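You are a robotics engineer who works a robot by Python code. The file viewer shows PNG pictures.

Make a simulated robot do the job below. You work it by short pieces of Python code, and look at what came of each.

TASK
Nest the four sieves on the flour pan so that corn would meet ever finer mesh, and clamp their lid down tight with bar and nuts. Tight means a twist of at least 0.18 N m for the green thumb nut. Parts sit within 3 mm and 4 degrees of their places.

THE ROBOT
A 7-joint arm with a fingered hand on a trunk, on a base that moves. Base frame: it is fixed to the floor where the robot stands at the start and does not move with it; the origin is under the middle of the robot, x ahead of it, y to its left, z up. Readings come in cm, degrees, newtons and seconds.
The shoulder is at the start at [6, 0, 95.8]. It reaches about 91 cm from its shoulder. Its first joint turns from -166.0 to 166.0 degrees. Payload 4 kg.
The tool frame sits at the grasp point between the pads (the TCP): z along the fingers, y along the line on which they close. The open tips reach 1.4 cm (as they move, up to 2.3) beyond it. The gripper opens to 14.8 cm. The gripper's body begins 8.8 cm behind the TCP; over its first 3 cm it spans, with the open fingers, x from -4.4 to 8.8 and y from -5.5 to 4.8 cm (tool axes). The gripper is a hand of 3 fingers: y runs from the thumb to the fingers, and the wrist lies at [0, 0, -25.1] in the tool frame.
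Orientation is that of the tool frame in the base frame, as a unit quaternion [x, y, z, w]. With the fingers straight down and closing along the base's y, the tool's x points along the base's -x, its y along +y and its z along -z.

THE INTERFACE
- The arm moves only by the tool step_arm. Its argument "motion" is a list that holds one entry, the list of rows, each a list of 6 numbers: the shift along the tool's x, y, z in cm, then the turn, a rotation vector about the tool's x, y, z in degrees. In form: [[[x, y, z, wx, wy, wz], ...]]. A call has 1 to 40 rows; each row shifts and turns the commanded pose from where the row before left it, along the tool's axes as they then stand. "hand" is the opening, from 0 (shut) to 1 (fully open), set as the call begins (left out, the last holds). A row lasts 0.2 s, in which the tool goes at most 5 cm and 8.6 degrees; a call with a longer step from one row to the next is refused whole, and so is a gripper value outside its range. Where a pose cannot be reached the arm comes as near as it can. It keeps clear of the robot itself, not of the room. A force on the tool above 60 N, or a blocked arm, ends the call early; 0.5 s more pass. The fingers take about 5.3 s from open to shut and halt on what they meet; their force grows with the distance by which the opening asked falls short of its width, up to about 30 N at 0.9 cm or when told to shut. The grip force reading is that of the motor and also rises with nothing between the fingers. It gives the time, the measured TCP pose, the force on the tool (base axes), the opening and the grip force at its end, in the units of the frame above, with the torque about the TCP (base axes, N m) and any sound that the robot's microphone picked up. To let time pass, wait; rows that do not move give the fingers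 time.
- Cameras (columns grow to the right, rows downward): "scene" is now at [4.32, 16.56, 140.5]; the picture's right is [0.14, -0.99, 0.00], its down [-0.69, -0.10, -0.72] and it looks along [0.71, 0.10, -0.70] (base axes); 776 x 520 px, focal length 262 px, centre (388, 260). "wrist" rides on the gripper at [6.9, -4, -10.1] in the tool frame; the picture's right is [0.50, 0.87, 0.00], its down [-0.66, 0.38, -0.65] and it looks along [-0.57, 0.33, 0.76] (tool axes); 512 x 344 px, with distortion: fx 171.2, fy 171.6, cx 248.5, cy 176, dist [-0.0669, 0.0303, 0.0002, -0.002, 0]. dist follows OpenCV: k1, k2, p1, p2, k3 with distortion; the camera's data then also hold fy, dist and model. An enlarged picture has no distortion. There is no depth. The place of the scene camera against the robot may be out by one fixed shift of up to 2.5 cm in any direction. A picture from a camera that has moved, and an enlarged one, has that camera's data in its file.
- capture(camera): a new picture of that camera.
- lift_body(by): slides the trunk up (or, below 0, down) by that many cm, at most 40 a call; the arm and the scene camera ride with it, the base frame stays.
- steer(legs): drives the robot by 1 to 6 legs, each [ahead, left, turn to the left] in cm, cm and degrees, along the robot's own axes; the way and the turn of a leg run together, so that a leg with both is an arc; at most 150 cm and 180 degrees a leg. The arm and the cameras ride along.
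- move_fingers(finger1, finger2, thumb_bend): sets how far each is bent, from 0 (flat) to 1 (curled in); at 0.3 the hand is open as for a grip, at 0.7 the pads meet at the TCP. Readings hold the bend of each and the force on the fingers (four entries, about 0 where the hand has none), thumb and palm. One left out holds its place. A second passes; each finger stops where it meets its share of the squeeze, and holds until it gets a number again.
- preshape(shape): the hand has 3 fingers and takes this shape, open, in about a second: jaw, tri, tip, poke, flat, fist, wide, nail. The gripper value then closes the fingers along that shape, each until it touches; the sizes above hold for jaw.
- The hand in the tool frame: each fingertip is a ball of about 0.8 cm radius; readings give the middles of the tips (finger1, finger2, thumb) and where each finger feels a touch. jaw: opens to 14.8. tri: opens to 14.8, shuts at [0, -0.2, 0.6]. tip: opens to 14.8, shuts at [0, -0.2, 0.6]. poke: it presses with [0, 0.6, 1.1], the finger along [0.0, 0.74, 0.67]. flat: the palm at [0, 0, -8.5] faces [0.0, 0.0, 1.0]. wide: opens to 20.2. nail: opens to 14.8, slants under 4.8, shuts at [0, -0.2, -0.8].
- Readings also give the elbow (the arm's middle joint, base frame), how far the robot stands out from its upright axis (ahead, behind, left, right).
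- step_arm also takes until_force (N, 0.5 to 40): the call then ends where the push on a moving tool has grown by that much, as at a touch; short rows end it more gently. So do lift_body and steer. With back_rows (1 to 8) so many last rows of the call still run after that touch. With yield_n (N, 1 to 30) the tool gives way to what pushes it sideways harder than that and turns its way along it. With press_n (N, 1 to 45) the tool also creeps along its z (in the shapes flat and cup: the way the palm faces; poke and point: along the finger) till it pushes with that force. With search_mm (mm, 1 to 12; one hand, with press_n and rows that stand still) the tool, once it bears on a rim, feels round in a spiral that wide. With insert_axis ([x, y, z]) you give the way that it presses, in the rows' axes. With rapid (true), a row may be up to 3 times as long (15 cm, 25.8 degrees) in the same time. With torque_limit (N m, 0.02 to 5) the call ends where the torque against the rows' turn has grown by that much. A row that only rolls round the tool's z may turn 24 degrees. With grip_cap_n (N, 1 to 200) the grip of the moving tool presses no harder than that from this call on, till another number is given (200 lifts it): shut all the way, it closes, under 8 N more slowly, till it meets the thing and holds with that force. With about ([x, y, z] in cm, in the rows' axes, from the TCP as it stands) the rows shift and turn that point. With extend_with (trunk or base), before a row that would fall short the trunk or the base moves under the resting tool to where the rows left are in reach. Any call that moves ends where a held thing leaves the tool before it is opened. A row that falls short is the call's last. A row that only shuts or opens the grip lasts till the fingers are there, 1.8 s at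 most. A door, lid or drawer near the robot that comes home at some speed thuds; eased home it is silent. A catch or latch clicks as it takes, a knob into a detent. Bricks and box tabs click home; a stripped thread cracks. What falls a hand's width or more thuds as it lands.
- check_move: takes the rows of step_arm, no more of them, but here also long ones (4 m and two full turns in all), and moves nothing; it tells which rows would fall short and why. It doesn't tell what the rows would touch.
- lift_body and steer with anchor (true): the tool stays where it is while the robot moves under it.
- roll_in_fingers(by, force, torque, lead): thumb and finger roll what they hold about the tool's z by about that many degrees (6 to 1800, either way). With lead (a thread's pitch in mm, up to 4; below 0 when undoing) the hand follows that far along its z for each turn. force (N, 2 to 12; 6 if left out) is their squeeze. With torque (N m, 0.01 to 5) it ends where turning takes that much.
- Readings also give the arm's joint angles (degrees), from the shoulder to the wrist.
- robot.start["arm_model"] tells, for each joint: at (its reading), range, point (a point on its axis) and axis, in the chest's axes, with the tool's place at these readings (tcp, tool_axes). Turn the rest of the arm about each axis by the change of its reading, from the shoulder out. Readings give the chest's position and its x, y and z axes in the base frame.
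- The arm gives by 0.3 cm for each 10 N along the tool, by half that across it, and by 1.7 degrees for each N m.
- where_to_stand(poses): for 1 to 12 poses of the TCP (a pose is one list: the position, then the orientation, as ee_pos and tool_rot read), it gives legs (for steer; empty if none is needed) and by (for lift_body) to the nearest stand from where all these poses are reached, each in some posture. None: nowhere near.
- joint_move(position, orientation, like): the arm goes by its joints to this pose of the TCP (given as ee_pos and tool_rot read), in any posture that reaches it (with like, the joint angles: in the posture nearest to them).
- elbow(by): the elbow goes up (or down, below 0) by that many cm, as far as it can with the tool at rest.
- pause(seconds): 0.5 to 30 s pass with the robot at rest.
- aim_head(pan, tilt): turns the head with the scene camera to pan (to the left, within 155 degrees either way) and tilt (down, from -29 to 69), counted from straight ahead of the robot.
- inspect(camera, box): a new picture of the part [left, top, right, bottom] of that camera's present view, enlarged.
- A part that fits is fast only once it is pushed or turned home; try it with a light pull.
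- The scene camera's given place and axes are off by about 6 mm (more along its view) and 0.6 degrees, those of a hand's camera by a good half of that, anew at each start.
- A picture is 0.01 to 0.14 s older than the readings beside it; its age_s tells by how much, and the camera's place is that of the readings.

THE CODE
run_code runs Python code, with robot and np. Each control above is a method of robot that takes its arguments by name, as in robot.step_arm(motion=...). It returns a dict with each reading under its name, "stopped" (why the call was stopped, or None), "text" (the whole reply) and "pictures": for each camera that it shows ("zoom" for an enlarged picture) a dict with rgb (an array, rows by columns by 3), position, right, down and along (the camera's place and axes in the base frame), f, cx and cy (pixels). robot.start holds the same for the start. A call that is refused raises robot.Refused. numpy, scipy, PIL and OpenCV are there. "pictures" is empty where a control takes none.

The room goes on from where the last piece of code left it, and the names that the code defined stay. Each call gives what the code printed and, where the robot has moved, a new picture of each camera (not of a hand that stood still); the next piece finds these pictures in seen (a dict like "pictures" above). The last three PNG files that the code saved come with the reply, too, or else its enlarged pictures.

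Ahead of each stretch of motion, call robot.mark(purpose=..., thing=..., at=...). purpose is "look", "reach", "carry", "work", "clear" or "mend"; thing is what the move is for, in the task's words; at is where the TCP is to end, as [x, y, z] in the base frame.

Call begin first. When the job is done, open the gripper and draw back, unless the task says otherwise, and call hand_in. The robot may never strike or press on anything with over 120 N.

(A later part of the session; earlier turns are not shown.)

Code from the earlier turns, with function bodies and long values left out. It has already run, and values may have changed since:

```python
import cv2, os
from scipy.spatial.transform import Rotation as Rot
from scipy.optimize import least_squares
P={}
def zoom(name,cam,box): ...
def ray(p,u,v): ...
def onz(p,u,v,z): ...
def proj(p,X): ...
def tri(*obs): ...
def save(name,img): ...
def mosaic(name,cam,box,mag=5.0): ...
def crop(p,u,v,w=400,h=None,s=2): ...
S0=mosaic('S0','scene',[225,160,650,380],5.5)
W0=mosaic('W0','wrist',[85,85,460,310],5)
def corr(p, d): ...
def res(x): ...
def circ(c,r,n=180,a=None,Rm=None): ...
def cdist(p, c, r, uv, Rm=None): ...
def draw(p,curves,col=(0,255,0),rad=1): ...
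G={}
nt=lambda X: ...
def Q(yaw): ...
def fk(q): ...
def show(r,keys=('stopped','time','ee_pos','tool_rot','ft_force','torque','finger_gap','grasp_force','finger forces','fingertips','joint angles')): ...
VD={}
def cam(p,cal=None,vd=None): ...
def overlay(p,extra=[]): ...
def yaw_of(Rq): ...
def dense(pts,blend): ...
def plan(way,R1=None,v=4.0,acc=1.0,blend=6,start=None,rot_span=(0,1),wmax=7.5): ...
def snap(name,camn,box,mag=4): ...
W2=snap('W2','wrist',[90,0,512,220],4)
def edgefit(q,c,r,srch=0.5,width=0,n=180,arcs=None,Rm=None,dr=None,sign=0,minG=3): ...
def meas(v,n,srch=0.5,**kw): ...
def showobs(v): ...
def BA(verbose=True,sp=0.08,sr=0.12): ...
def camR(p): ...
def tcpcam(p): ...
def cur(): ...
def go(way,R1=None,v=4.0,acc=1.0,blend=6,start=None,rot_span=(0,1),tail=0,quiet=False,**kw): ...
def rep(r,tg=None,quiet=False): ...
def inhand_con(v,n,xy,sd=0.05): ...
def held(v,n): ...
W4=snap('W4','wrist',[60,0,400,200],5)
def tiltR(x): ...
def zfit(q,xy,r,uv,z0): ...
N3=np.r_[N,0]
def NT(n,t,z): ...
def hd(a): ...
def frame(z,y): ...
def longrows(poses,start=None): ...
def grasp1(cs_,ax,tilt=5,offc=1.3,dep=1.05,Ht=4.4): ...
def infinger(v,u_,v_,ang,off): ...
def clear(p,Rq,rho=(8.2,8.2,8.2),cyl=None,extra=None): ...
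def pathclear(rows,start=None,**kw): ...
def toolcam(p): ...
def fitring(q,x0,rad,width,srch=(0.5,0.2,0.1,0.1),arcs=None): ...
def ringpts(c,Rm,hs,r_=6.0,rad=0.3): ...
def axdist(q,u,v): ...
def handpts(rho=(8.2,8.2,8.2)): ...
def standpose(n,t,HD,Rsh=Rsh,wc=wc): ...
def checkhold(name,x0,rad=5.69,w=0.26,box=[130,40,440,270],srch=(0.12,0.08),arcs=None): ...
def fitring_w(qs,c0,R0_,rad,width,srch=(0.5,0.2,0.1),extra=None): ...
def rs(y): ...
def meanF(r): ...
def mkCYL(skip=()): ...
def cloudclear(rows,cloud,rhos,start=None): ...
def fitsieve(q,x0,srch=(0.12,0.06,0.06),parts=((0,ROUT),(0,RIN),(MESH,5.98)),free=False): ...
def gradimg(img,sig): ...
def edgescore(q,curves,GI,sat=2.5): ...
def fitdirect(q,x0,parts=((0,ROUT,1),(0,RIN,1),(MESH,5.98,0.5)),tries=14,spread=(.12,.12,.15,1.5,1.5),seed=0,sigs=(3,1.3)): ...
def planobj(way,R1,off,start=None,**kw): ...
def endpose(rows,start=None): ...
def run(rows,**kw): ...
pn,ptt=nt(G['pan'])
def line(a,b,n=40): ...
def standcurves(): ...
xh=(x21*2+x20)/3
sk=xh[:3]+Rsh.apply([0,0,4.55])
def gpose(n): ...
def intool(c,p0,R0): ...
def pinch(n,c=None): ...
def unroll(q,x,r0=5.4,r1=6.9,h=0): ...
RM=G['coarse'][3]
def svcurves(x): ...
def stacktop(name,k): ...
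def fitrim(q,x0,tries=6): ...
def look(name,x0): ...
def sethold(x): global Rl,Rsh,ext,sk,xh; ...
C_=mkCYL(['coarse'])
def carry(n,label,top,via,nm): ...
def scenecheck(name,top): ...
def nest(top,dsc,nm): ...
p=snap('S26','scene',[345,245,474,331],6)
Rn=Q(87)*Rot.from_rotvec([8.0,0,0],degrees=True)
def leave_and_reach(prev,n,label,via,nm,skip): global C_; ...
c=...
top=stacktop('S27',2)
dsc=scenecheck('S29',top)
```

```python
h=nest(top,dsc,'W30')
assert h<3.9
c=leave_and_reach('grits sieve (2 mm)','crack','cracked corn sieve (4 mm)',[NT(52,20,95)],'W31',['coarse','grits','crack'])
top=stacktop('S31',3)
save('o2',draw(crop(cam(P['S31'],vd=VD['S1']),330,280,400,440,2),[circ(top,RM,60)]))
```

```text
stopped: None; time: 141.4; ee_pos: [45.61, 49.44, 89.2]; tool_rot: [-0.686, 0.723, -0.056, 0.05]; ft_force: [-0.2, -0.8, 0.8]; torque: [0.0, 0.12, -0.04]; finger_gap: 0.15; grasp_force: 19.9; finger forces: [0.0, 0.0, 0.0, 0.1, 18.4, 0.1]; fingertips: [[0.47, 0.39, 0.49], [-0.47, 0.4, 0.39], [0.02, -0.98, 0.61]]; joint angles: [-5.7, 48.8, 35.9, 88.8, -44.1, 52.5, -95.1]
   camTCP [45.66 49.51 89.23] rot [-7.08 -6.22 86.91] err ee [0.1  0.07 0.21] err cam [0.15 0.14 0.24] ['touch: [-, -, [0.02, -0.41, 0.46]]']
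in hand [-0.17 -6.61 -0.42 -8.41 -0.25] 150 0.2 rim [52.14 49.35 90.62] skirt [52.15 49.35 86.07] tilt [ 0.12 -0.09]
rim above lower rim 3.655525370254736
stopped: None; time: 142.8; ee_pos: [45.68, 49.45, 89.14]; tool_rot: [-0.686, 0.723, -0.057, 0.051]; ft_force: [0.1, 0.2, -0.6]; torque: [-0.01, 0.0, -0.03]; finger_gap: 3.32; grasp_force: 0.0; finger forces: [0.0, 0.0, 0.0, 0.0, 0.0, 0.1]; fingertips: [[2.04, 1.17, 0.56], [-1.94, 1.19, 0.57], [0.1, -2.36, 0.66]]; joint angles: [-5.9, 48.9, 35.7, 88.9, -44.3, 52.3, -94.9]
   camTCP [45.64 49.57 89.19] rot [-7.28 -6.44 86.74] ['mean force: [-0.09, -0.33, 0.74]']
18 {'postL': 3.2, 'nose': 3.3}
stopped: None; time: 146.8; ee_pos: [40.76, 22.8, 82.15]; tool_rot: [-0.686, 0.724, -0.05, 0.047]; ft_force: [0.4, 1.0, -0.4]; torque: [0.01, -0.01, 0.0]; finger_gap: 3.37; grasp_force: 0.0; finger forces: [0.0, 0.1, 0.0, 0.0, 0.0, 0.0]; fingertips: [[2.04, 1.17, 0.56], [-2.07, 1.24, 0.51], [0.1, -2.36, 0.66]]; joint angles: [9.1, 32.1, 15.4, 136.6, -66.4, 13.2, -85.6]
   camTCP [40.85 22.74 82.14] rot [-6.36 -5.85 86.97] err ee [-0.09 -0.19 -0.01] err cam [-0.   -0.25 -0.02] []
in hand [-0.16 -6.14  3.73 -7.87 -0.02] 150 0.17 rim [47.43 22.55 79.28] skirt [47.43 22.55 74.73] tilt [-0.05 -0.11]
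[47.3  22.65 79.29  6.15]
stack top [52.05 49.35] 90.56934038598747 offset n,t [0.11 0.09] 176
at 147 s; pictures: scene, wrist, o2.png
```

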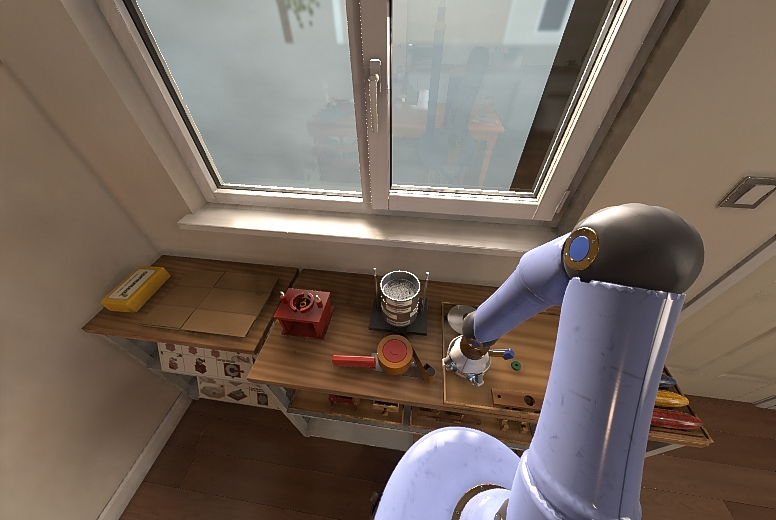

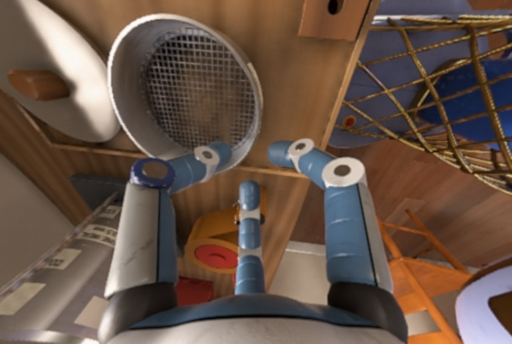

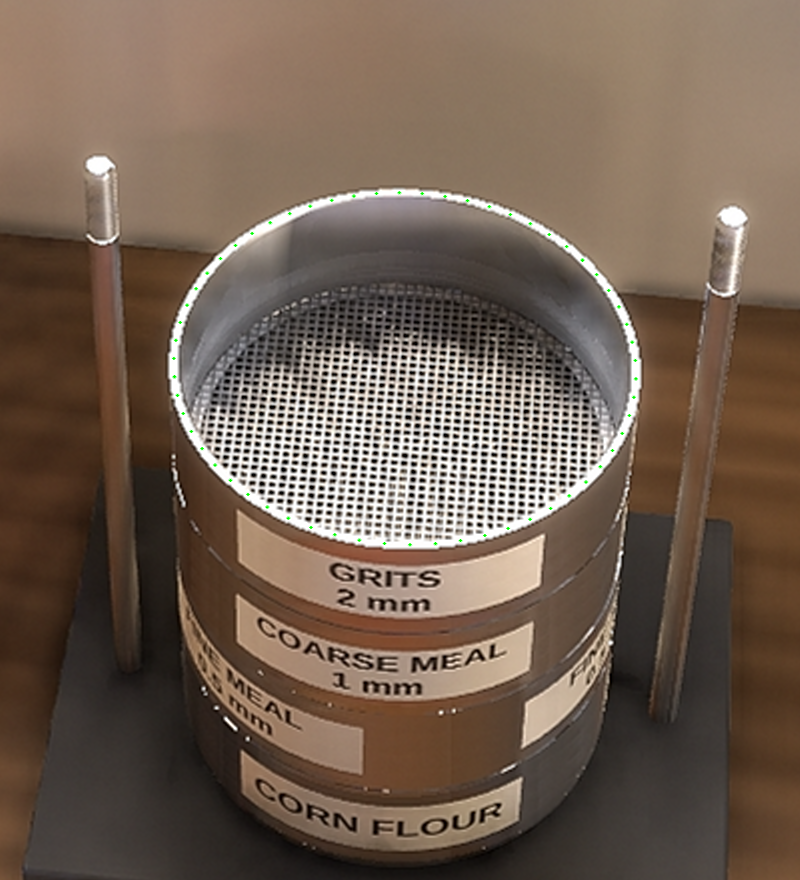

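```python
pinch('crack',c)
sethold(look('W32',[0,-6.58,-0.45,-7.8,0]))
C_['stack']=(top[:2],6.3,top[2])
carry('crack','cracked corn sieve (4 mm)',top,[NT(52,14,92.8)],'W33')
dsc=scenecheck('S33',top)
```

```text
stopped: None; time: 149.1; ee_pos: [40.7, 22.93, 77.92]; tool_rot: [-0.686, 0.724, -0.051, 0.046]; ft_force: [0.6, 0.3, -0.7]; torque: [0.04, -0.03, -0.01]; finger_gap: 3.37; grasp_force: 0.1; finger forces: [0.0, 0.1, 0.0, 0.0, 0.0, 0.0]; fingertips: [[2.04, 1.17, 0.56], [-2.07, 1.24, 0.51], [0.1, -2.36, 0.66]]; joint angles: [-1.1, 39.6, 4.7, 134.8, -98.7, 7.2, -51.4]
   camTCP [40.91 23.04 77.87] rot [-6.52 -5.98 86.85] err ee [-0.22 -0.01 -0.04] err cam [-0.    0.1  -0.08] []
stopped: None; time: 151.4; ee_pos: [40.72, 22.92, 77.88]; tool_rot: [-0.686, 0.724, -0.05, 0.047]; ft_force: [0.3, 0.3, -0.3]; torque: [0.04, 0.08, 0.08]; finger_gap: 0.49; grasp_force: 15.8; finger forces: [0.0, 0.1, 0.0, 0.0, 11.9, 0.1]; fingertips: [[0.64, 0.31, 0.53], [-0.56, 0.32, 0.5], [-0.01, -1.07, 0.51]]; joint angles: [-1.1, 39.7, 4.7, 134.7, -98.5, 7.1, -51.5]
   camTCP [40.94 23.03 77.84] rot [-6.44 -5.95 86.8 ] ['mean force: [0.05, 0.02, 0.19]', 'touch: [-, -, [0.02, -0.52, 0.41]]']
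stopped: None; time: 152.3; ee_pos: [40.7, 22.91, 77.87]; tool_rot: [-0.687, 0.724, -0.05, 0.046]; ft_force: [-0.3, 1.0, -0.9]; torque: [-0.02, 0.04, -0.01]; finger_gap: 0.45; grasp_force: 19.0; finger forces: [0.0, 0.0, 0.0, 0.0, 15.5, 0.0]; fingertips: [[0.64, 0.31, 0.53], [-0.56, 0.32, 0.5], [-0.01, -1.07, 0.51]]; joint angles: [-1.1, 39.7, 4.6, 134.7, -98.5, 7.0, -51.6]
   camTCP [40.64 23.01 77.81] rot [-6.28 -5.76 86.73] ['mean force: [0.1, 0.19, 0.03]', 'touch: [-, -, [0.01, -0.53, 0.42]]']
in hand [-0.   -6.75 -0.58 -7.9   0.07] 140 0.26 rim [47.24 22.65 79.29] skirt [47.23 22.64 74.74] tilt [-0.18 -0.19]
21 {'lid': 1.9, 'nose': 1.8, 'stack': 2.6}
stopped: None; time: 156.9; ee_pos: [35.68, 45.58, 96.51]; tool_rot: [-0.686, 0.724, -0.051, 0.048]; ft_force: [-0.1, -0.1, -2.0]; torque: [0.0, 0.12, 0.02]; finger_gap: 0.44; grasp_force: 19.2; finger forces: [0.1, 0.0, 0.0, 0.0, 16.9, 0.0]; fingertips: [[0.64, 0.31, 0.53], [-0.56, 0.32, 0.5], [-0.01, -1.07, 0.51]]; joint angles: [-1.5, 30.1, 44.1, 108.5, -36.6, 51.6, -89.4]
   camTCP [35.68 45.5  96.54] rot [-6.6  -6.26 86.73] err ee [0.04 0.16 0.19] err cam [0.04 0.08 0.22] ['touch: [-, -, [0.0, -0.51, 0.31]]']
in hand [-0.17 -6.74 -0.55 -8.03  1.03] 145 0.24 rim [42.27 45.31 98.06] skirt [42.28 45.23 93.51] tilt [ 0.16 -1.02]
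stopped: None; time: 159.5; ee_pos: [45.6, 49.33, 94.19]; tool_rot: [-0.686, 0.724, -0.041, 0.055]; ft_force: [0.2, -0.1, -1.6]; torque: [0.04, 0.11, -0.01]; finger_gap: 0.44; grasp_force: 19.7; finger forces: [0.0, 0.1, 0.0, 0.0, 16.8, 0.1]; fingertips: [[0.64, 0.31, 0.53], [-0.56, 0.32, 0.5], [-0.01, -1.07, 0.51]]; joint angles: [-2.5, 44.2, 39.6, 88.6, -40.2, 56.0, -98.7]
   camTCP [45.53 49.5  94.06] rot [-5.27 -6.94 86.81] err ee [ 0.15 -0.22  0.01] err cam [ 0.08 -0.05 -0.12] ['touch: [-, -, [0.07, -0.51, 0.4]]']
in hand [-0.16 -6.74 -0.55 -8.04  1.04] 142 0.21 rim [52.13 49.28 95.52] skirt [52.11 49.3  90.97] tilt [-0.23  0.25]
scene-wrist [-0.11  0.02  0.  ] 104 skirt [52.01 49.31 90.97] top [52.05 49.35 90.57]
at 159 s; pictures: scene, wrist, o1.png, o2.png
```

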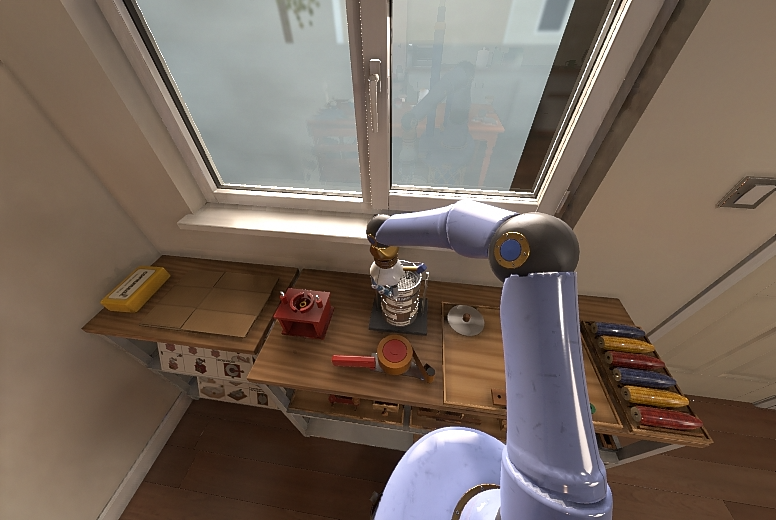

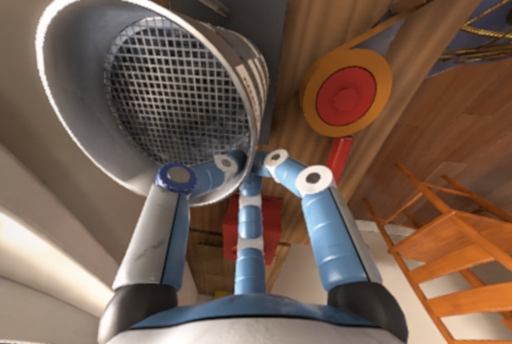

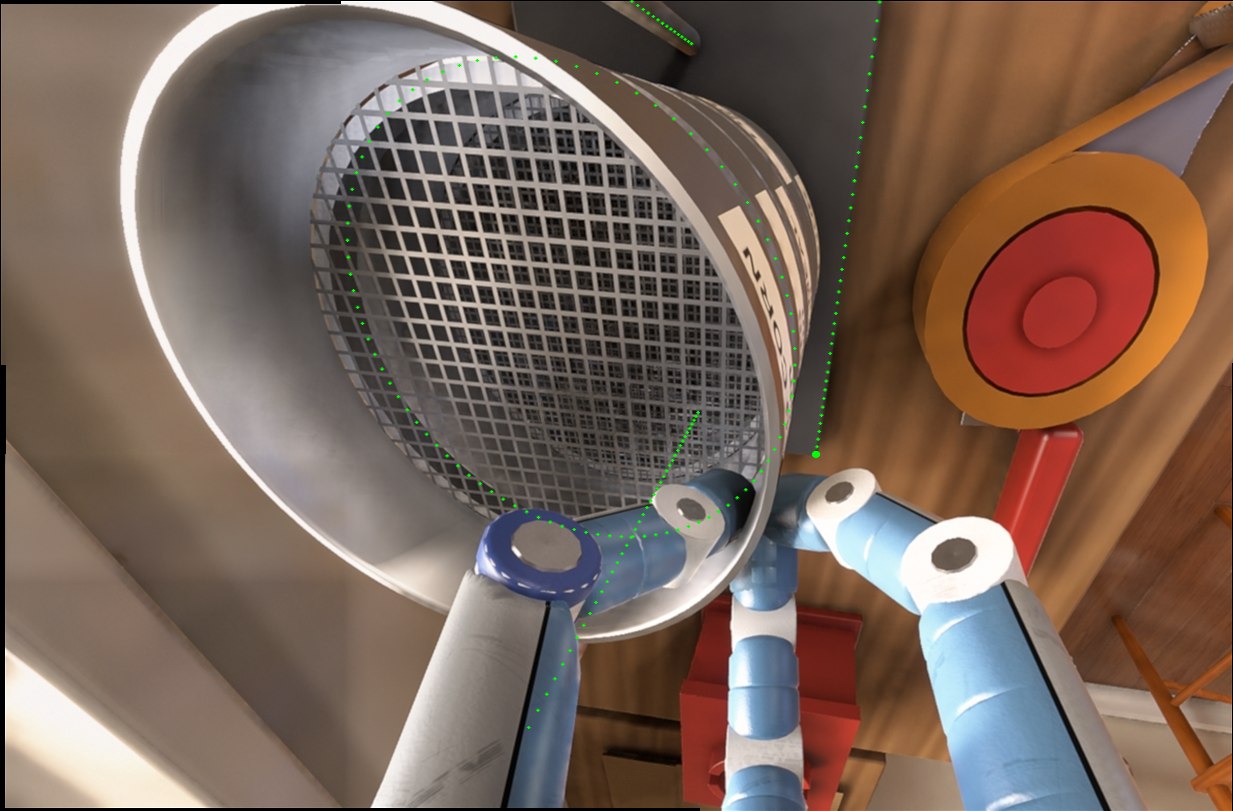

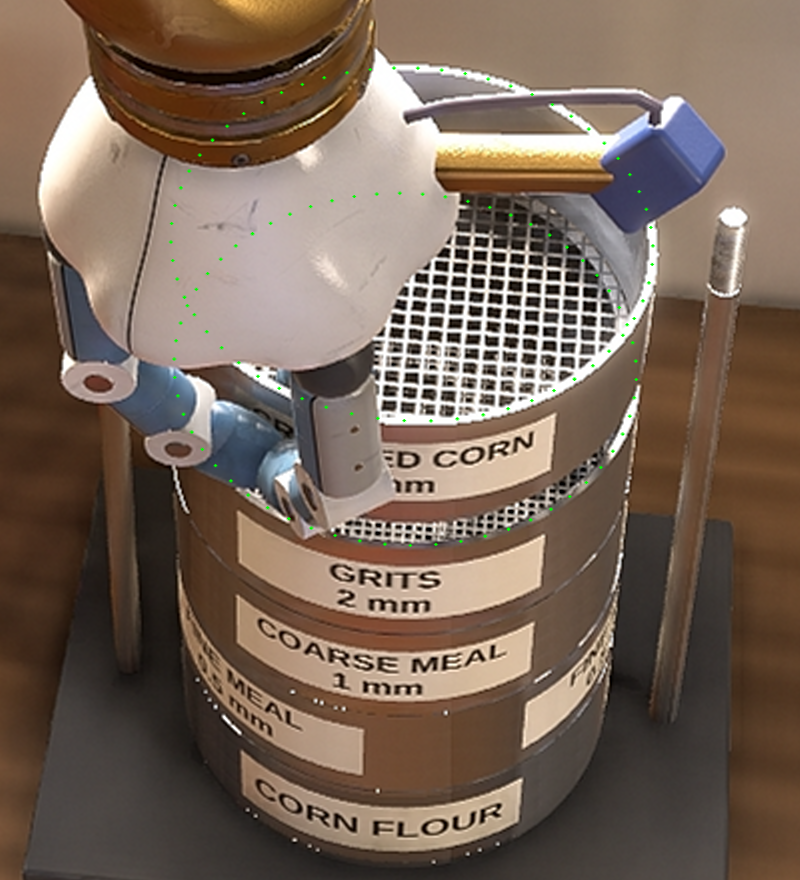

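```python
h=nest(top,dsc,'W34')
L=G['lid']; q4=cam(W4); w2=cam(W2)
cs=[circ(L[:3],1.2,24),circ(L[:3]+[0,0,2.3],1.2,24),circ(L[:3]+[0,0,2.6],0.9,24)]
ims=[]
for q in(q4,w2,cam(S0),cam(W0)):
    u,v=proj(q,L[:3]+[0,0,1.3])[0]; wpx=q['f']/np.dot(L[:3]-q['position'],q['along'])*6; ims.append(cv2.resize(draw(crop(q,u,v,wpx,wpx,420/wpx),cs),(420,420)))
save('o1',np.hstack(ims))
```

```text
stopped: None; time: 161.7; ee_pos: [45.41, 49.48, 92.79]; tool_rot: [-0.686, 0.724, -0.043, 0.055]; ft_force: [-0.4, 0.5, 1.3]; torque: [-0.01, 0.1, 0.01]; finger_gap: 0.44; grasp_force: 20.3; finger forces: [0.0, 0.0, 0.1, 0.0, 17.0, 0.0]; fingertips: [[0.64, 0.31, 0.53], [-0.56, 0.32, 0.5], [-0.01, -1.07, 0.51]]; joint angles: [-3.1, 45.3, 38.8, 89.2, -41.1, 54.4, -97.7]
   camTCP [45.32 49.41 92.69] rot [-5.4  -6.99 86.86] err ee [-0.09 -0.01  0.28] err cam [-0.18 -0.08  0.18] ['touch: [-, -, [-0.06, -0.53, 0.35]]']
in hand [-0.19 -6.74 -0.58 -7.82  1.34] 146 0.18 rim [51.92 49.24 94.19] skirt [51.92 49.23 89.64] tilt [ 0.09 -0.11]
rim above lower rim 3.6216835923508626
at 162 s; pictures: scene, wrist, o1.png
```

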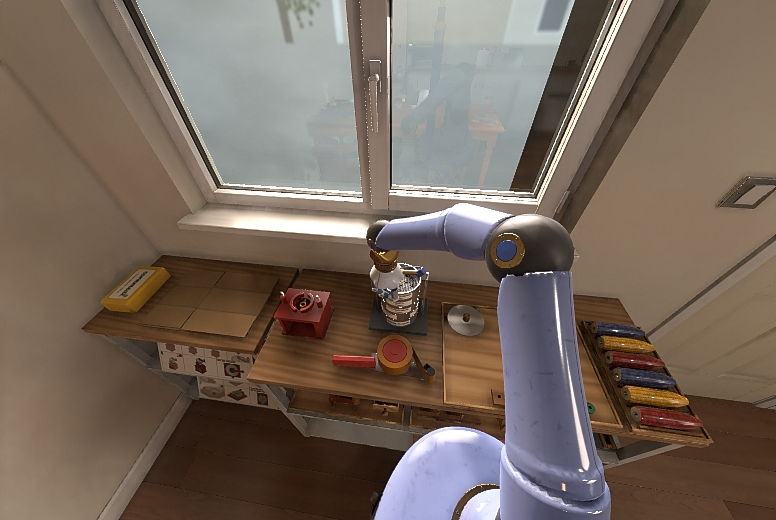

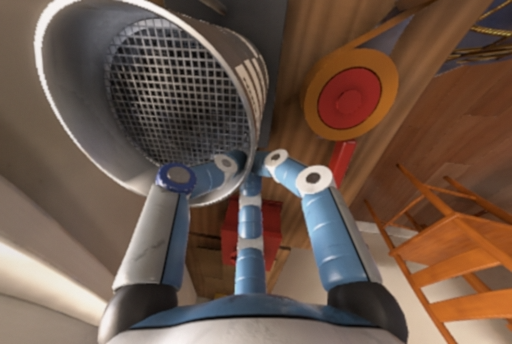

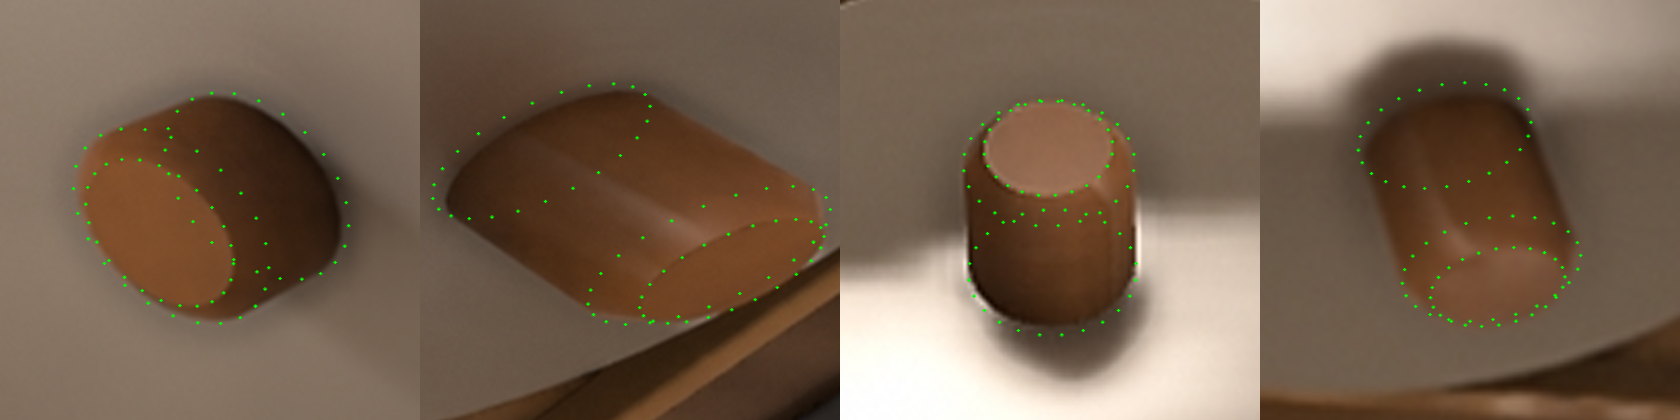

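```python
p0,R0=cur()
robot.mark(purpose='clear',thing='cracked corn sieve (4 mm)',at=[float(x) for x in p0+[-0.5,0,4.5]])
r=robot.step_arm(motion=[[[0]*6]],hand=0.3); rep(r)
pg=np.r_[G['lid'][:2],77.9]; C_=mkCYL(['coarse','grits','crack']); C_['stack']=(top[:2],6.3,94.2)
rows=plan([p0+[-0.5,0,5.5],NT(54,19,98),NT(58,4,92),pg+[0,0,3.7]],Q(-7),v=2.6,acc=0.5,blend=4,rot_span=(0.2,0.92)); print(len(rows),{k:v for k,v in pathclear(rows[3:],start=endpose(rows[:3]),rho=(3,)*3,cyl=C_).items() if v<5})
robot.mark(purpose='reach',thing='lid',at=[float(x) for x in pg])
r=run(rows)
top=stacktop('S35',4)
save('o2',draw(crop(cam(P['S35'],vd=VD['S1']),330,260,400,480,2),[circ(top,RM,60)]))
W35=snap('W35','wrist',[100,20,400,240],3); q=cam(W35)
a=edgefit(q,L[:3]+[0,0,2.6],0.9,0.4,0,dr=0.05,n=60); b=edgefit(q,L[:3],6.26,0.4,0,dr=0.1)
o=least_squares(lambda y:np.r_[cdist(q,y+[0,0,2.6],0.9,a),cdist(q,y,6.26,b)],L[:3],loss='cauchy'); print(o.x,len(a),len(b),np.median(np.abs(o.fun))); cl=o.x
save('o1',draw(q,[circ(cl,6.26,90),circ(cl+[0,0,2.6],0.9,30)]))
```

```text
stopped: None; time: 163.3; ee_pos: [45.43, 49.34, 92.63]; tool_rot: [-0.686, 0.724, -0.043, 0.057]; ft_force: [0.6, 0.1, 0.0]; torque: [-0.01, 0.0, 0.01]; finger_gap: 4.42; grasp_force: 0.1; finger forces: [0.0, 0.0, 0.1, 0.0, 0.0, 0.0]; fingertips: [[2.66, 1.45, 0.57], [-2.5, 1.55, 0.61], [0.0, -2.92, 0.52]]; joint angles: [-3.3, 45.3, 38.6, 89.3, -41.3, 54.2, -97.4]
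   camTCP [45.5  49.43 92.61] rot [-5.35 -7.15 86.81] ['mean force: [-0.14, 0.08, 0.57]']
23 {'knob': 2.2, 'lid': 4.0, 'stack': 0.4}
stopped: None; time: 168.4; ee_pos: [60.82, 27.57, 81.67]; tool_rot: [0.06, 0.998, -0.001, -0.001]; ft_force: [-0.7, 0.9, 0.5]; torque: [0.0, 0.05, 0.01]; finger_gap: 4.41; grasp_force: 0.0; finger forces: [0.0, 0.1, 0.0, 0.0, 0.0, 0.0]; fingertips: [[2.66, 1.45, 0.57], [-2.57, 1.5, 0.61], [0.0, -2.92, 0.52]]; joint angles: [13.4, 55.8, 17.6, 82.0, -20.7, 45.7, -48.8]
   camTCP [60.9  27.62 81.69] rot [-0.2   0.16 -6.76] err ee [-0.03 -0.13  0.07] err cam [ 0.05 -0.08  0.09] []
stack top [52.   49.36] 94.16934038598748 offset n,t [0.07 0.11] 172
[60.84 27.69 76.05] 43 150 0.1458011199309261
at 168 s; pictures: scene, wrist, o2.png, o1.png
```

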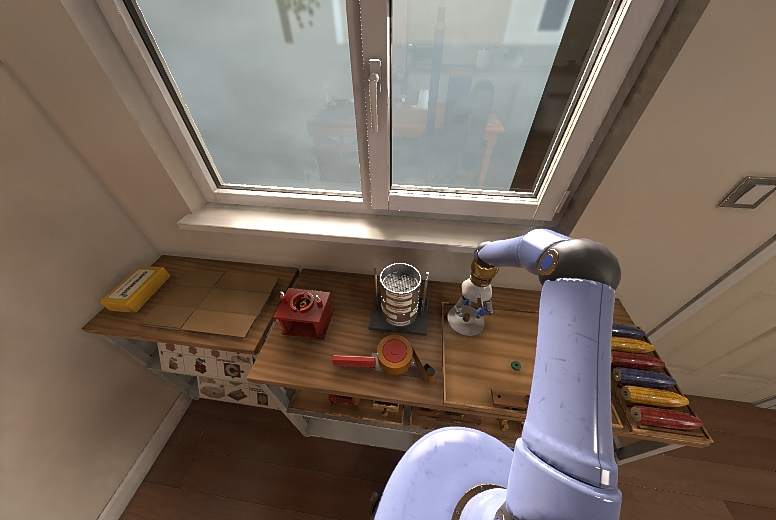

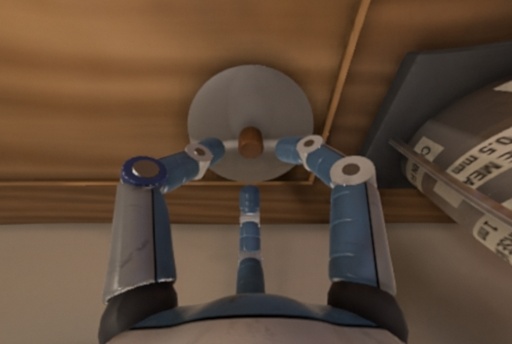

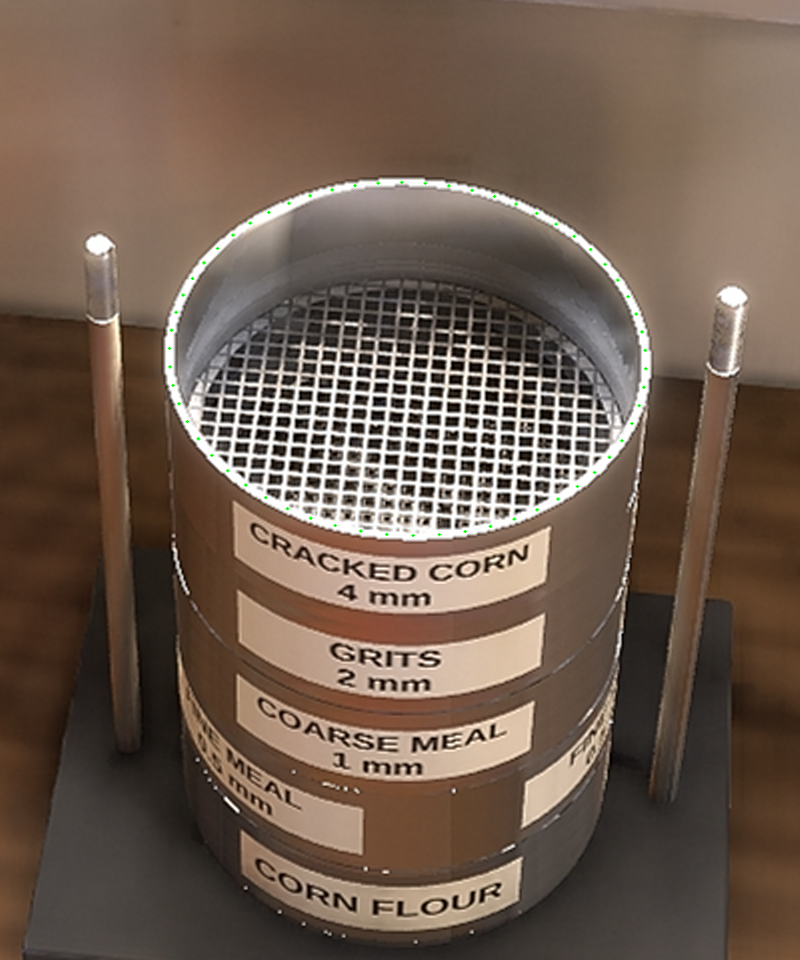

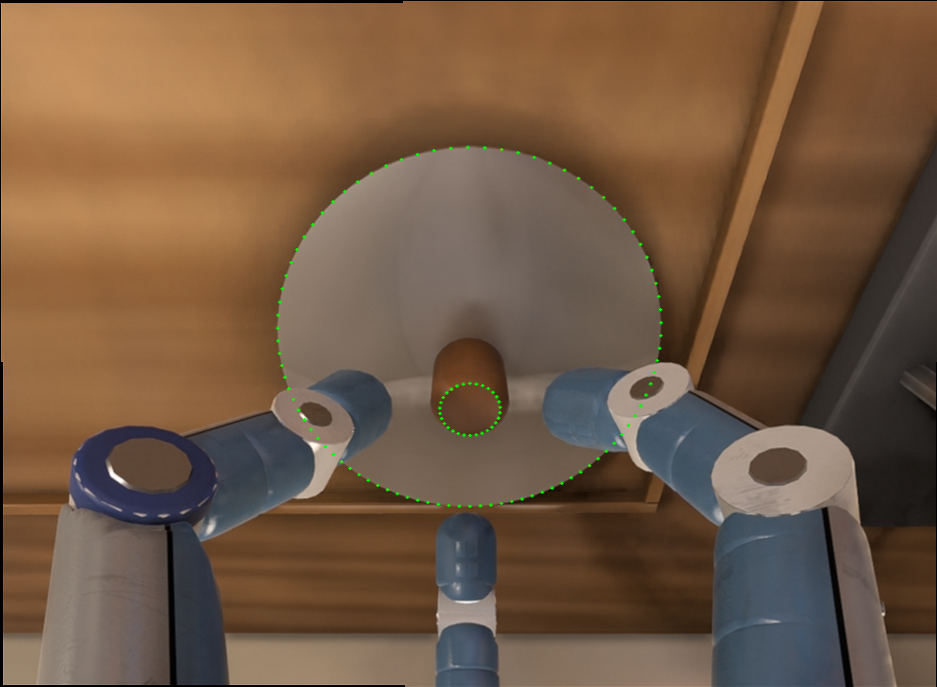

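```python
r=go([np.r_[cl[:2],77.95]],Q(-7),v=1.0,acc=0.4,until_force=5); assert not r['stopped']
r=robot.step_arm(motion=[[[0]*6]],hand=0.0,grip_cap_n=14); rep(r)
if r['grasp_force']<12: r=robot.step_arm(motion=[[[0]*6]*2]); rep(r)
def looklid(name,x0):
    p=snap(name,'wrist',[60,20,440,260],3); q=toolcam(p); x=np.array(x0,float)
    for s_ in(0.4,0.15,0.08):
        Rm=tiltR(x[3:]); a=edgefit(q,x[:3]-Rm[:,2]*2.6,0.9,s_,0,dr=0.03,n=60,Rm=Rm); b=edgefit(q,x[:3],6.26,s_,0,dr=0.1,Rm=Rm)
        def f(y):
            R_=tiltR(y[3:]); return np.r_[cdist(q,y[:3]-R_[:,2]*2.6,0.9,a,R_) if len(a) else [],cdist(q,y[:3],6.26,b,R_),(y-x)/[1,1,1,5,5]]
        o=least_squares(f,x,loss='cauchy',f_scale=.7); x=o.x
    p0,R0=cur(); Rm=tiltR(x[3:]); print('lid in hand',x,len(a),len(b),round(np.median(np.abs(o.fun)),2),'world',p0+R0.apply(x[:3]),'tilt',np.degrees(R0.apply(Rm[:,2])[:2]))
    return x
xl=looklid('W36',[0,0,1.9,0,0])
assert min(np.array(r['finger forces'])[[0,1,4]])>2
robot.mark(purpose='carry',thing='lid',at=[float(top[0]),float(top[1]),96.4])
p0,R0=cur(); Rl=Q(-7)*Rot.from_matrix(tiltR(xl[3:])).inv(); ext=ringpts(xl[:3],tiltR(xl[3:]),(0.2,1.1))
rows=planobj([p0+R0.apply(xl[:3])+[0,0,6],NT(57,8,97),NT(56.5,ptt-2,99),NT(59.5,ptt,98.3)],Rl,xl[:3],v=2.3,acc=0.4,blend=4)
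C_=mkCYL(['coarse','grits','crack','lid','knob']); C_['stack']=(top[:2],6.3,94.2)
pc=pathclear(rows,rho=(2,)*3,extra=ext,cyl=C_); print(len(rows),{k:v for k,v in pc.items() if v<5}); assert min(pc.values())>2
r=run(rows)
xl=looklid('W37',xl)
save('o1',draw(cam(P['W37']),[circ(top,RM,90)]+[circ(G[n][:3],0.28,20) for n in('postL','postR')]))
```

```text
stopped: None; time: 170.4; ee_pos: [60.94, 27.68, 78.04]; tool_rot: [0.062, 0.998, 0.0, 0.001]; ft_force: [-0.1, 0.4, 0.2]; torque: [0.02, -0.02, 0.02]; finger_gap: 4.41; grasp_force: 0.1; finger forces: [0.0, 0.0, 0.0, 0.1, 0.0, 0.1]; fingertips: [[2.66, 1.45, 0.57], [-2.57, 1.5, 0.61], [0.0, -2.92, 0.52]]; joint angles: [12.6, 59.8, 16.4, 81.1, -21.5, 42.1, -47.9]
   camTCP [61.01 27.63 77.94] rot [ 0.02 -0.18 -7.14] err ee [ 0.1  -0.01  0.09] err cam [ 0.17 -0.06 -0.01] []
stopped: None; time: 172.0; ee_pos: [60.85, 27.66, 77.79]; tool_rot: [0.062, 0.998, 0.0, 0.001]; ft_force: [0.3, -0.1, -0.8]; torque: [0.04, 0.06, 0.02]; finger_gap: 1.92; grasp_force: 10.1; finger forces: [9.8, 9.6, 0.0, 0.0, 10.5, 0.0]; fingertips: [[1.47, 0.9, 0.55], [-1.49, 0.9, 0.52], [0.0, -1.59, 0.56]]; joint angles: [12.6, 59.9, 16.4, 81.0, -21.5, 42.1, -47.9]
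   camTCP [60.99 27.76 77.92] rot [-0.02 -0.22 -7.17] ['mean force: [-0.06, -0.16, 0.21]', 'touch: [[0.95, 0.6, 0.62], [-0.94, 0.68, 0.48], [0.01, -1.08, 0.62]]']
stopped: None; time: 172.5; ee_pos: [60.85, 27.66, 77.79]; tool_rot: [0.062, 0.998, 0.0, 0.001]; ft_force: [-0.7, -0.7, 0.4]; torque: [0.0, 0.02, 0.02]; finger_gap: 1.92; grasp_force: 9.6; finger forces: [9.4, 9.1, 0.0, 0.1, 10.1, 0.0]; fingertips: [[1.47, 0.9, 0.55], [-1.49, 0.9, 0.52], [0.0, -1.59, 0.56]]; joint angles: [12.6, 59.9, 16.4, 81.0, -21.5, 42.1, -47.9]
   camTCP [61.   27.76 77.92] rot [-0.02 -0.22 -7.18] ['mean force: [0.03, 0.34, -0.05]', 'touch: [[1.03, 0.6, 0.63], [-1.0, 0.66, 0.46], [0.01, -1.1, 0.55]]']
lid in hand [ 0.03 -0.    1.92 -0.01  0.07] 53 142 0.11 world [60.98 27.76 76.  ] tilt [ 0.14 -0.01]
24 {'postR': 3.9, 'postL': 4.3, 'stack': 2.7}
stopped: None; time: 177.9; ee_pos: [44.9, 46.29, 100.26]; tool_rot: [0.062, 0.998, -0.001, 0.001]; ft_force: [0.1, 1.3, -1.3]; torque: [0.01, 0.02, -0.01]; finger_gap: 1.9; grasp_force: 13.6; finger forces: [13.3, 11.6, 0.0, 0.1, 14.2, 0.0]; fingertips: [[1.52, 0.82, 0.61], [-1.44, 0.8, 0.6], [0.0, -1.59, 0.56]]; joint angles: [-7.3, 34.6, 25.2, 85.6, -15.8, 63.4, -24.4]
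   camTCP [ 44.97  46.2  100.21] rot [-0.08 -0.08 -7.2 ] err ee [-0.13  0.04  0.04] err cam [-0.06 -0.04 -0.01] ['touch: [[1.06, 0.59, 0.63], [-1.03, 0.57, 0.49], [-0.01, -1.03, 0.58]]']
lid in hand [ 0.02 -0.02  1.9  -0.88 -0.83] 54 142 0.13 world [44.95 46.18 98.31] tilt [1.01 0.68]
at 178 s; pictures: scene, wrist, o1.png
```

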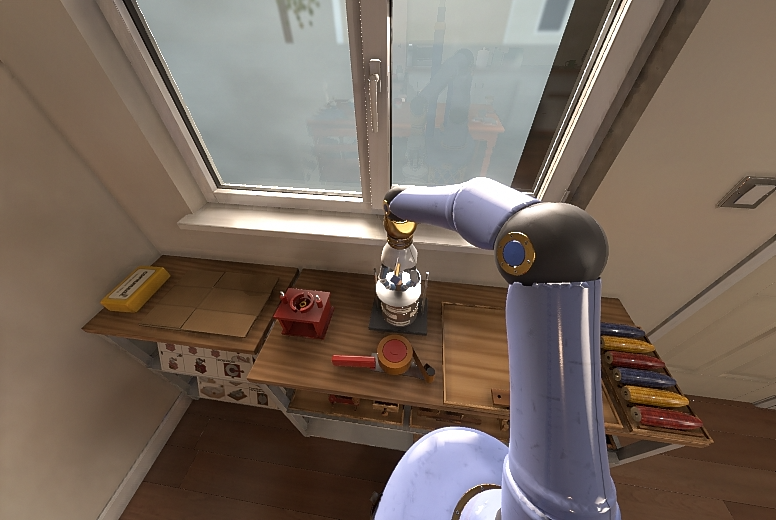

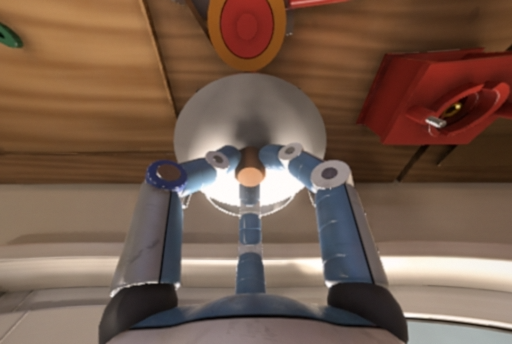

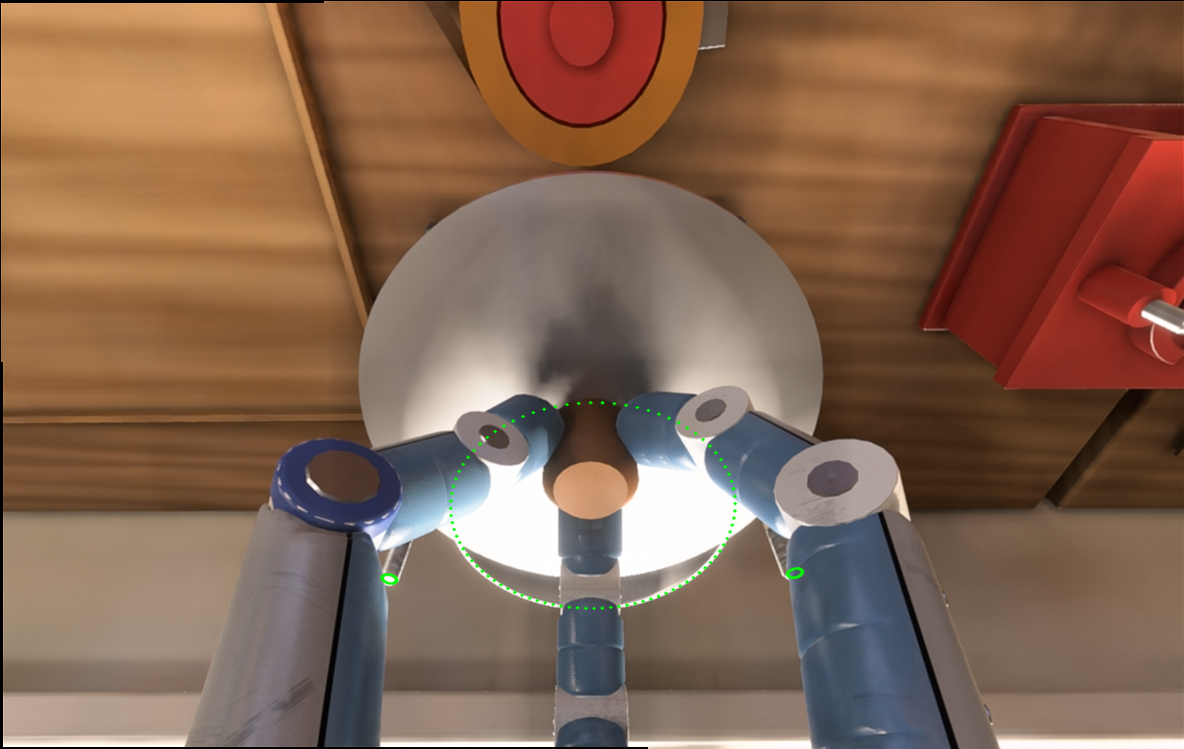

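```python
Rl=Q(-7)*Rot.from_matrix(tiltR(xl[3:])).inv(); mid=(G['postL'][:2]+G['postR'][:2])/2; print(mid,top)
aim=top[:2]*0.65+mid*0.35
r=run(planobj([np.r_[aim,97.3]-N3*2,np.r_[aim,96.0]],Rl,xl[:3],v=1.4,acc=0.4,blend=2))
xl=looklid('W38',xl); p0,R0=cur(); c=p0+R0.apply(xl[:3])
q=cam(P['W38']); a=edgefit(q,top,RM,0.25,0.2,dr=0.02,arcs=[(160,246)]); o=least_squares(lambda y:np.r_[cdist(q,np.r_[y,top[2]],RM,a),(y-top[:2])/0.3],top[:2],loss='cauchy',f_scale=.5); print('lower rim by wrist',o.x,len(a))
for n in('postL','postR'):
    a=edgefit(q,G[n][:3],0.28,0.2,0,dr=0.03,n=40)
    if len(a): o=least_squares(lambda y:cdist(q,np.r_[y[:2],G[n][2]],y[2],a),np.r_[G[n][:2],0.28],loss='cauchy'); print(n,o.x,o.x[:2]-G[n][:2],len(a))
save('o1',draw(q,[circ(top,RM,90)]+[circ(G[n][:3],0.28,12) for n in('postL','postR')]+standcurves()[2:5]))
p=snap('S38','scene',[345,245,474,331],6); q=cam(p,vd=VD['S1']); a=edgefit(q,c,6.26,0.3,0,dr=0.03); o=least_squares(lambda y:cdist(q,np.r_[y,c[2]],6.26,a),c[:2],loss='cauchy',f_scale=.5); print('lid by scene',o.x,len(a))
save('o2',draw(crop(q,330,230,400,360,2),[circ(np.r_[o.x,c[2]],6.26,60),circ(top,RM,60)]))
```

```text
[52.03 49.26] [52.   49.36 94.17]
stopped: None; time: 180.0; ee_pos: [51.93, 49.5, 97.84]; tool_rot: [0.058, 0.998, -0.007, -0.007]; ft_force: [-0.3, 0.6, -1.7]; torque: [0.0, 0.01, 0.0]; finger_gap: 1.9; grasp_force: 14.1; finger forces: [12.8, 11.7, 0.0, 0.0, 14.1, 0.0]; fingertips: [[1.52, 0.82, 0.61], [-1.49, 0.84, 0.51], [0.0, -1.67, 0.58]]; joint angles: [-9.8, 49.8, 23.0, 62.1, -18.0, 72.4, -29.5]
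   camTCP [51.92 49.46 97.81] rot [-0.65  0.79 -6.7 ] err ee [-0.13  0.13 -0.06] err cam [-0.14  0.09 -0.08] ['touch: [[0.99, 0.53, 0.67], [-0.95, 0.6, 0.54], [0.01, -1.21, 0.6]]']
lid in hand [ 0.01 -0.03  1.9  -0.92 -0.79] 54 137 0.1 world [51.88 49.41 95.91] tilt [0.06 0.22]
lower rim by wrist [51.72 49.18] 31
postL [48.75 56.63  0.3 ] [-0.02  0.04] 17
postR [55.22 41.74  0.24] [-0.06 -0.19] 26
lid by scene [51.87 49.46] 144
at 180 s; pictures: scene, wrist, o1.png, o2.png
```

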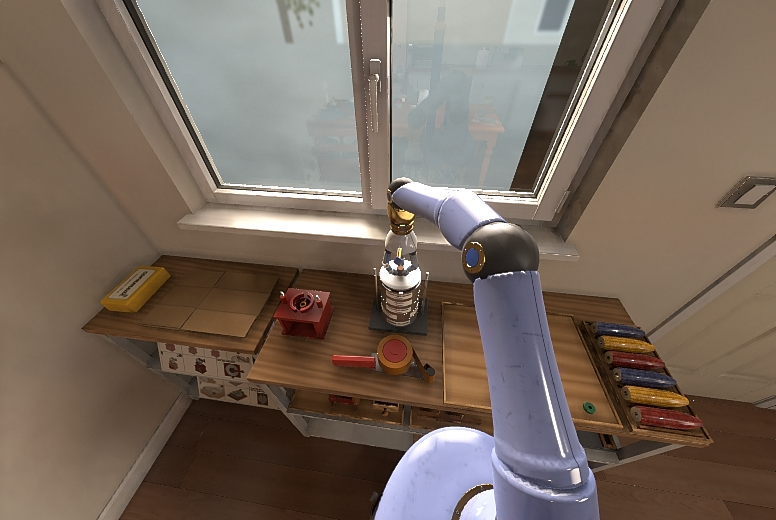

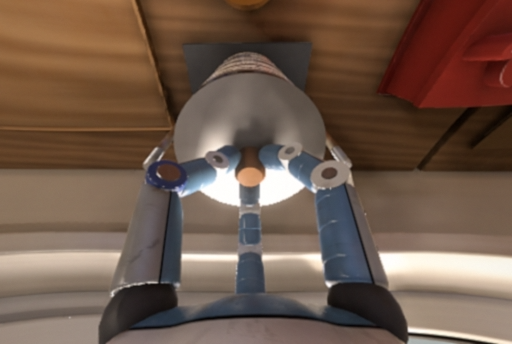

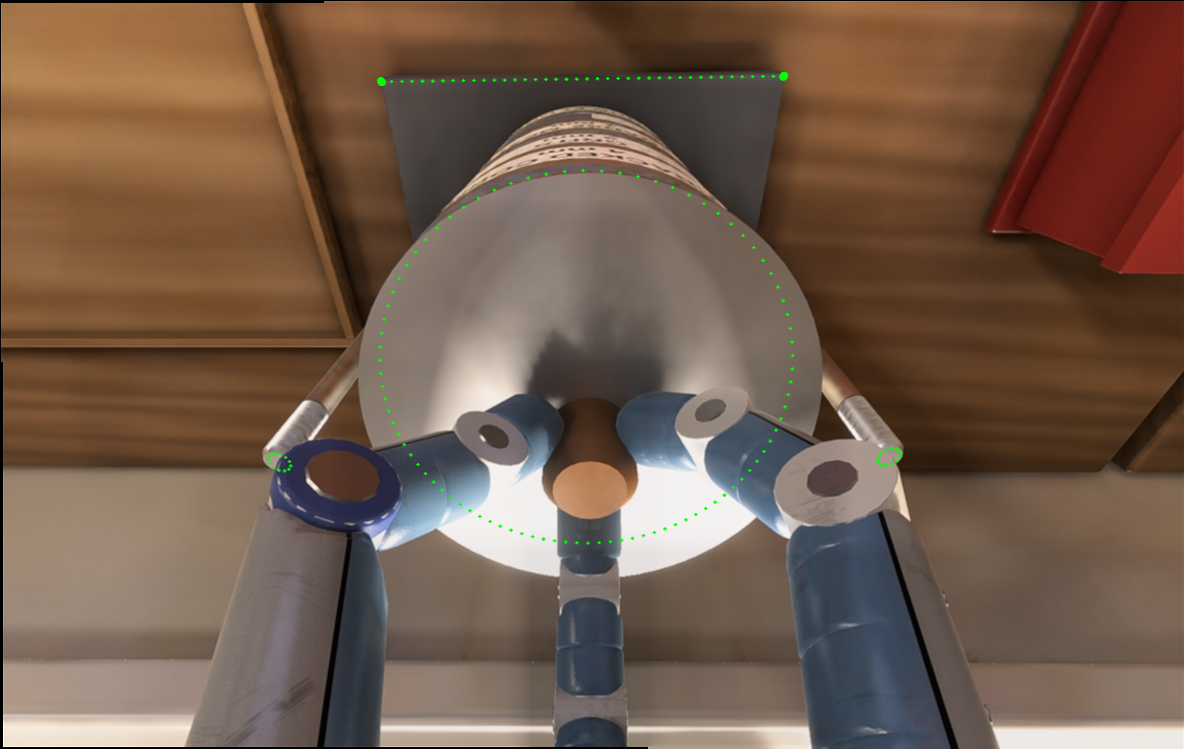

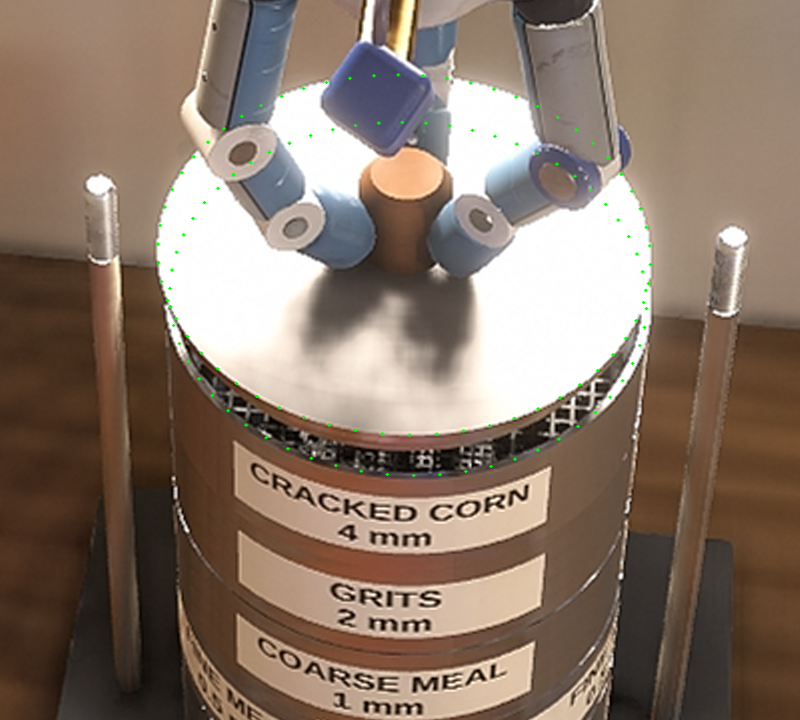

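```python
d=np.r_[aim-[51.88,49.44],0]
r=go([p0+d+[0,0,-0.25],p0+d+[0,0,94.2-c[2]]],v=0.2,acc=0.1,blend=0.2,until_force=6,tail=2)
xl=looklid('W39',xl)
p=snap('S39','scene',[345,245,474,331],6); save('o2',crop(p,330,230,400,300,2.2)['rgb'])
```

```text
stopped: None; time: 182.9; ee_pos: [52.06, 49.31, 96.4]; tool_rot: [0.059, 0.998, -0.005, -0.007]; ft_force: [0.5, -0.4, 3.8]; torque: [-0.01, -0.01, 0.01]; finger_gap: 1.92; grasp_force: 13.7; finger forces: [12.6, 12.4, 0.0, 0.0, 14.7, 0.0]; fingertips: [[1.4, 0.91, 0.58], [-1.49, 0.84, 0.51], [0.04, -1.61, 0.58]]; joint angles: [-9.6, 50.5, 22.6, 63.5, -18.2, 70.2, -29.4]
   camTCP [52.18 49.29 96.36] rot [-0.65  0.66 -6.79] err ee [ 0.   -0.03  0.3 ] err cam [ 0.12 -0.05  0.26] ['mean force: [-0.23, -0.21, 2.61]', 'touch: [[1.01, 0.65, 0.57], [-0.98, 0.5, 0.54], [0.0, -1.04, 0.52]]']
lid in hand [-0.   -0.03  1.87 -0.67 -0.74] 55 124 0.11 world [52.16 49.25 94.49] tilt [ 0.11 -0.04]
at 183 s; pictures: scene, wrist, o2.png
```

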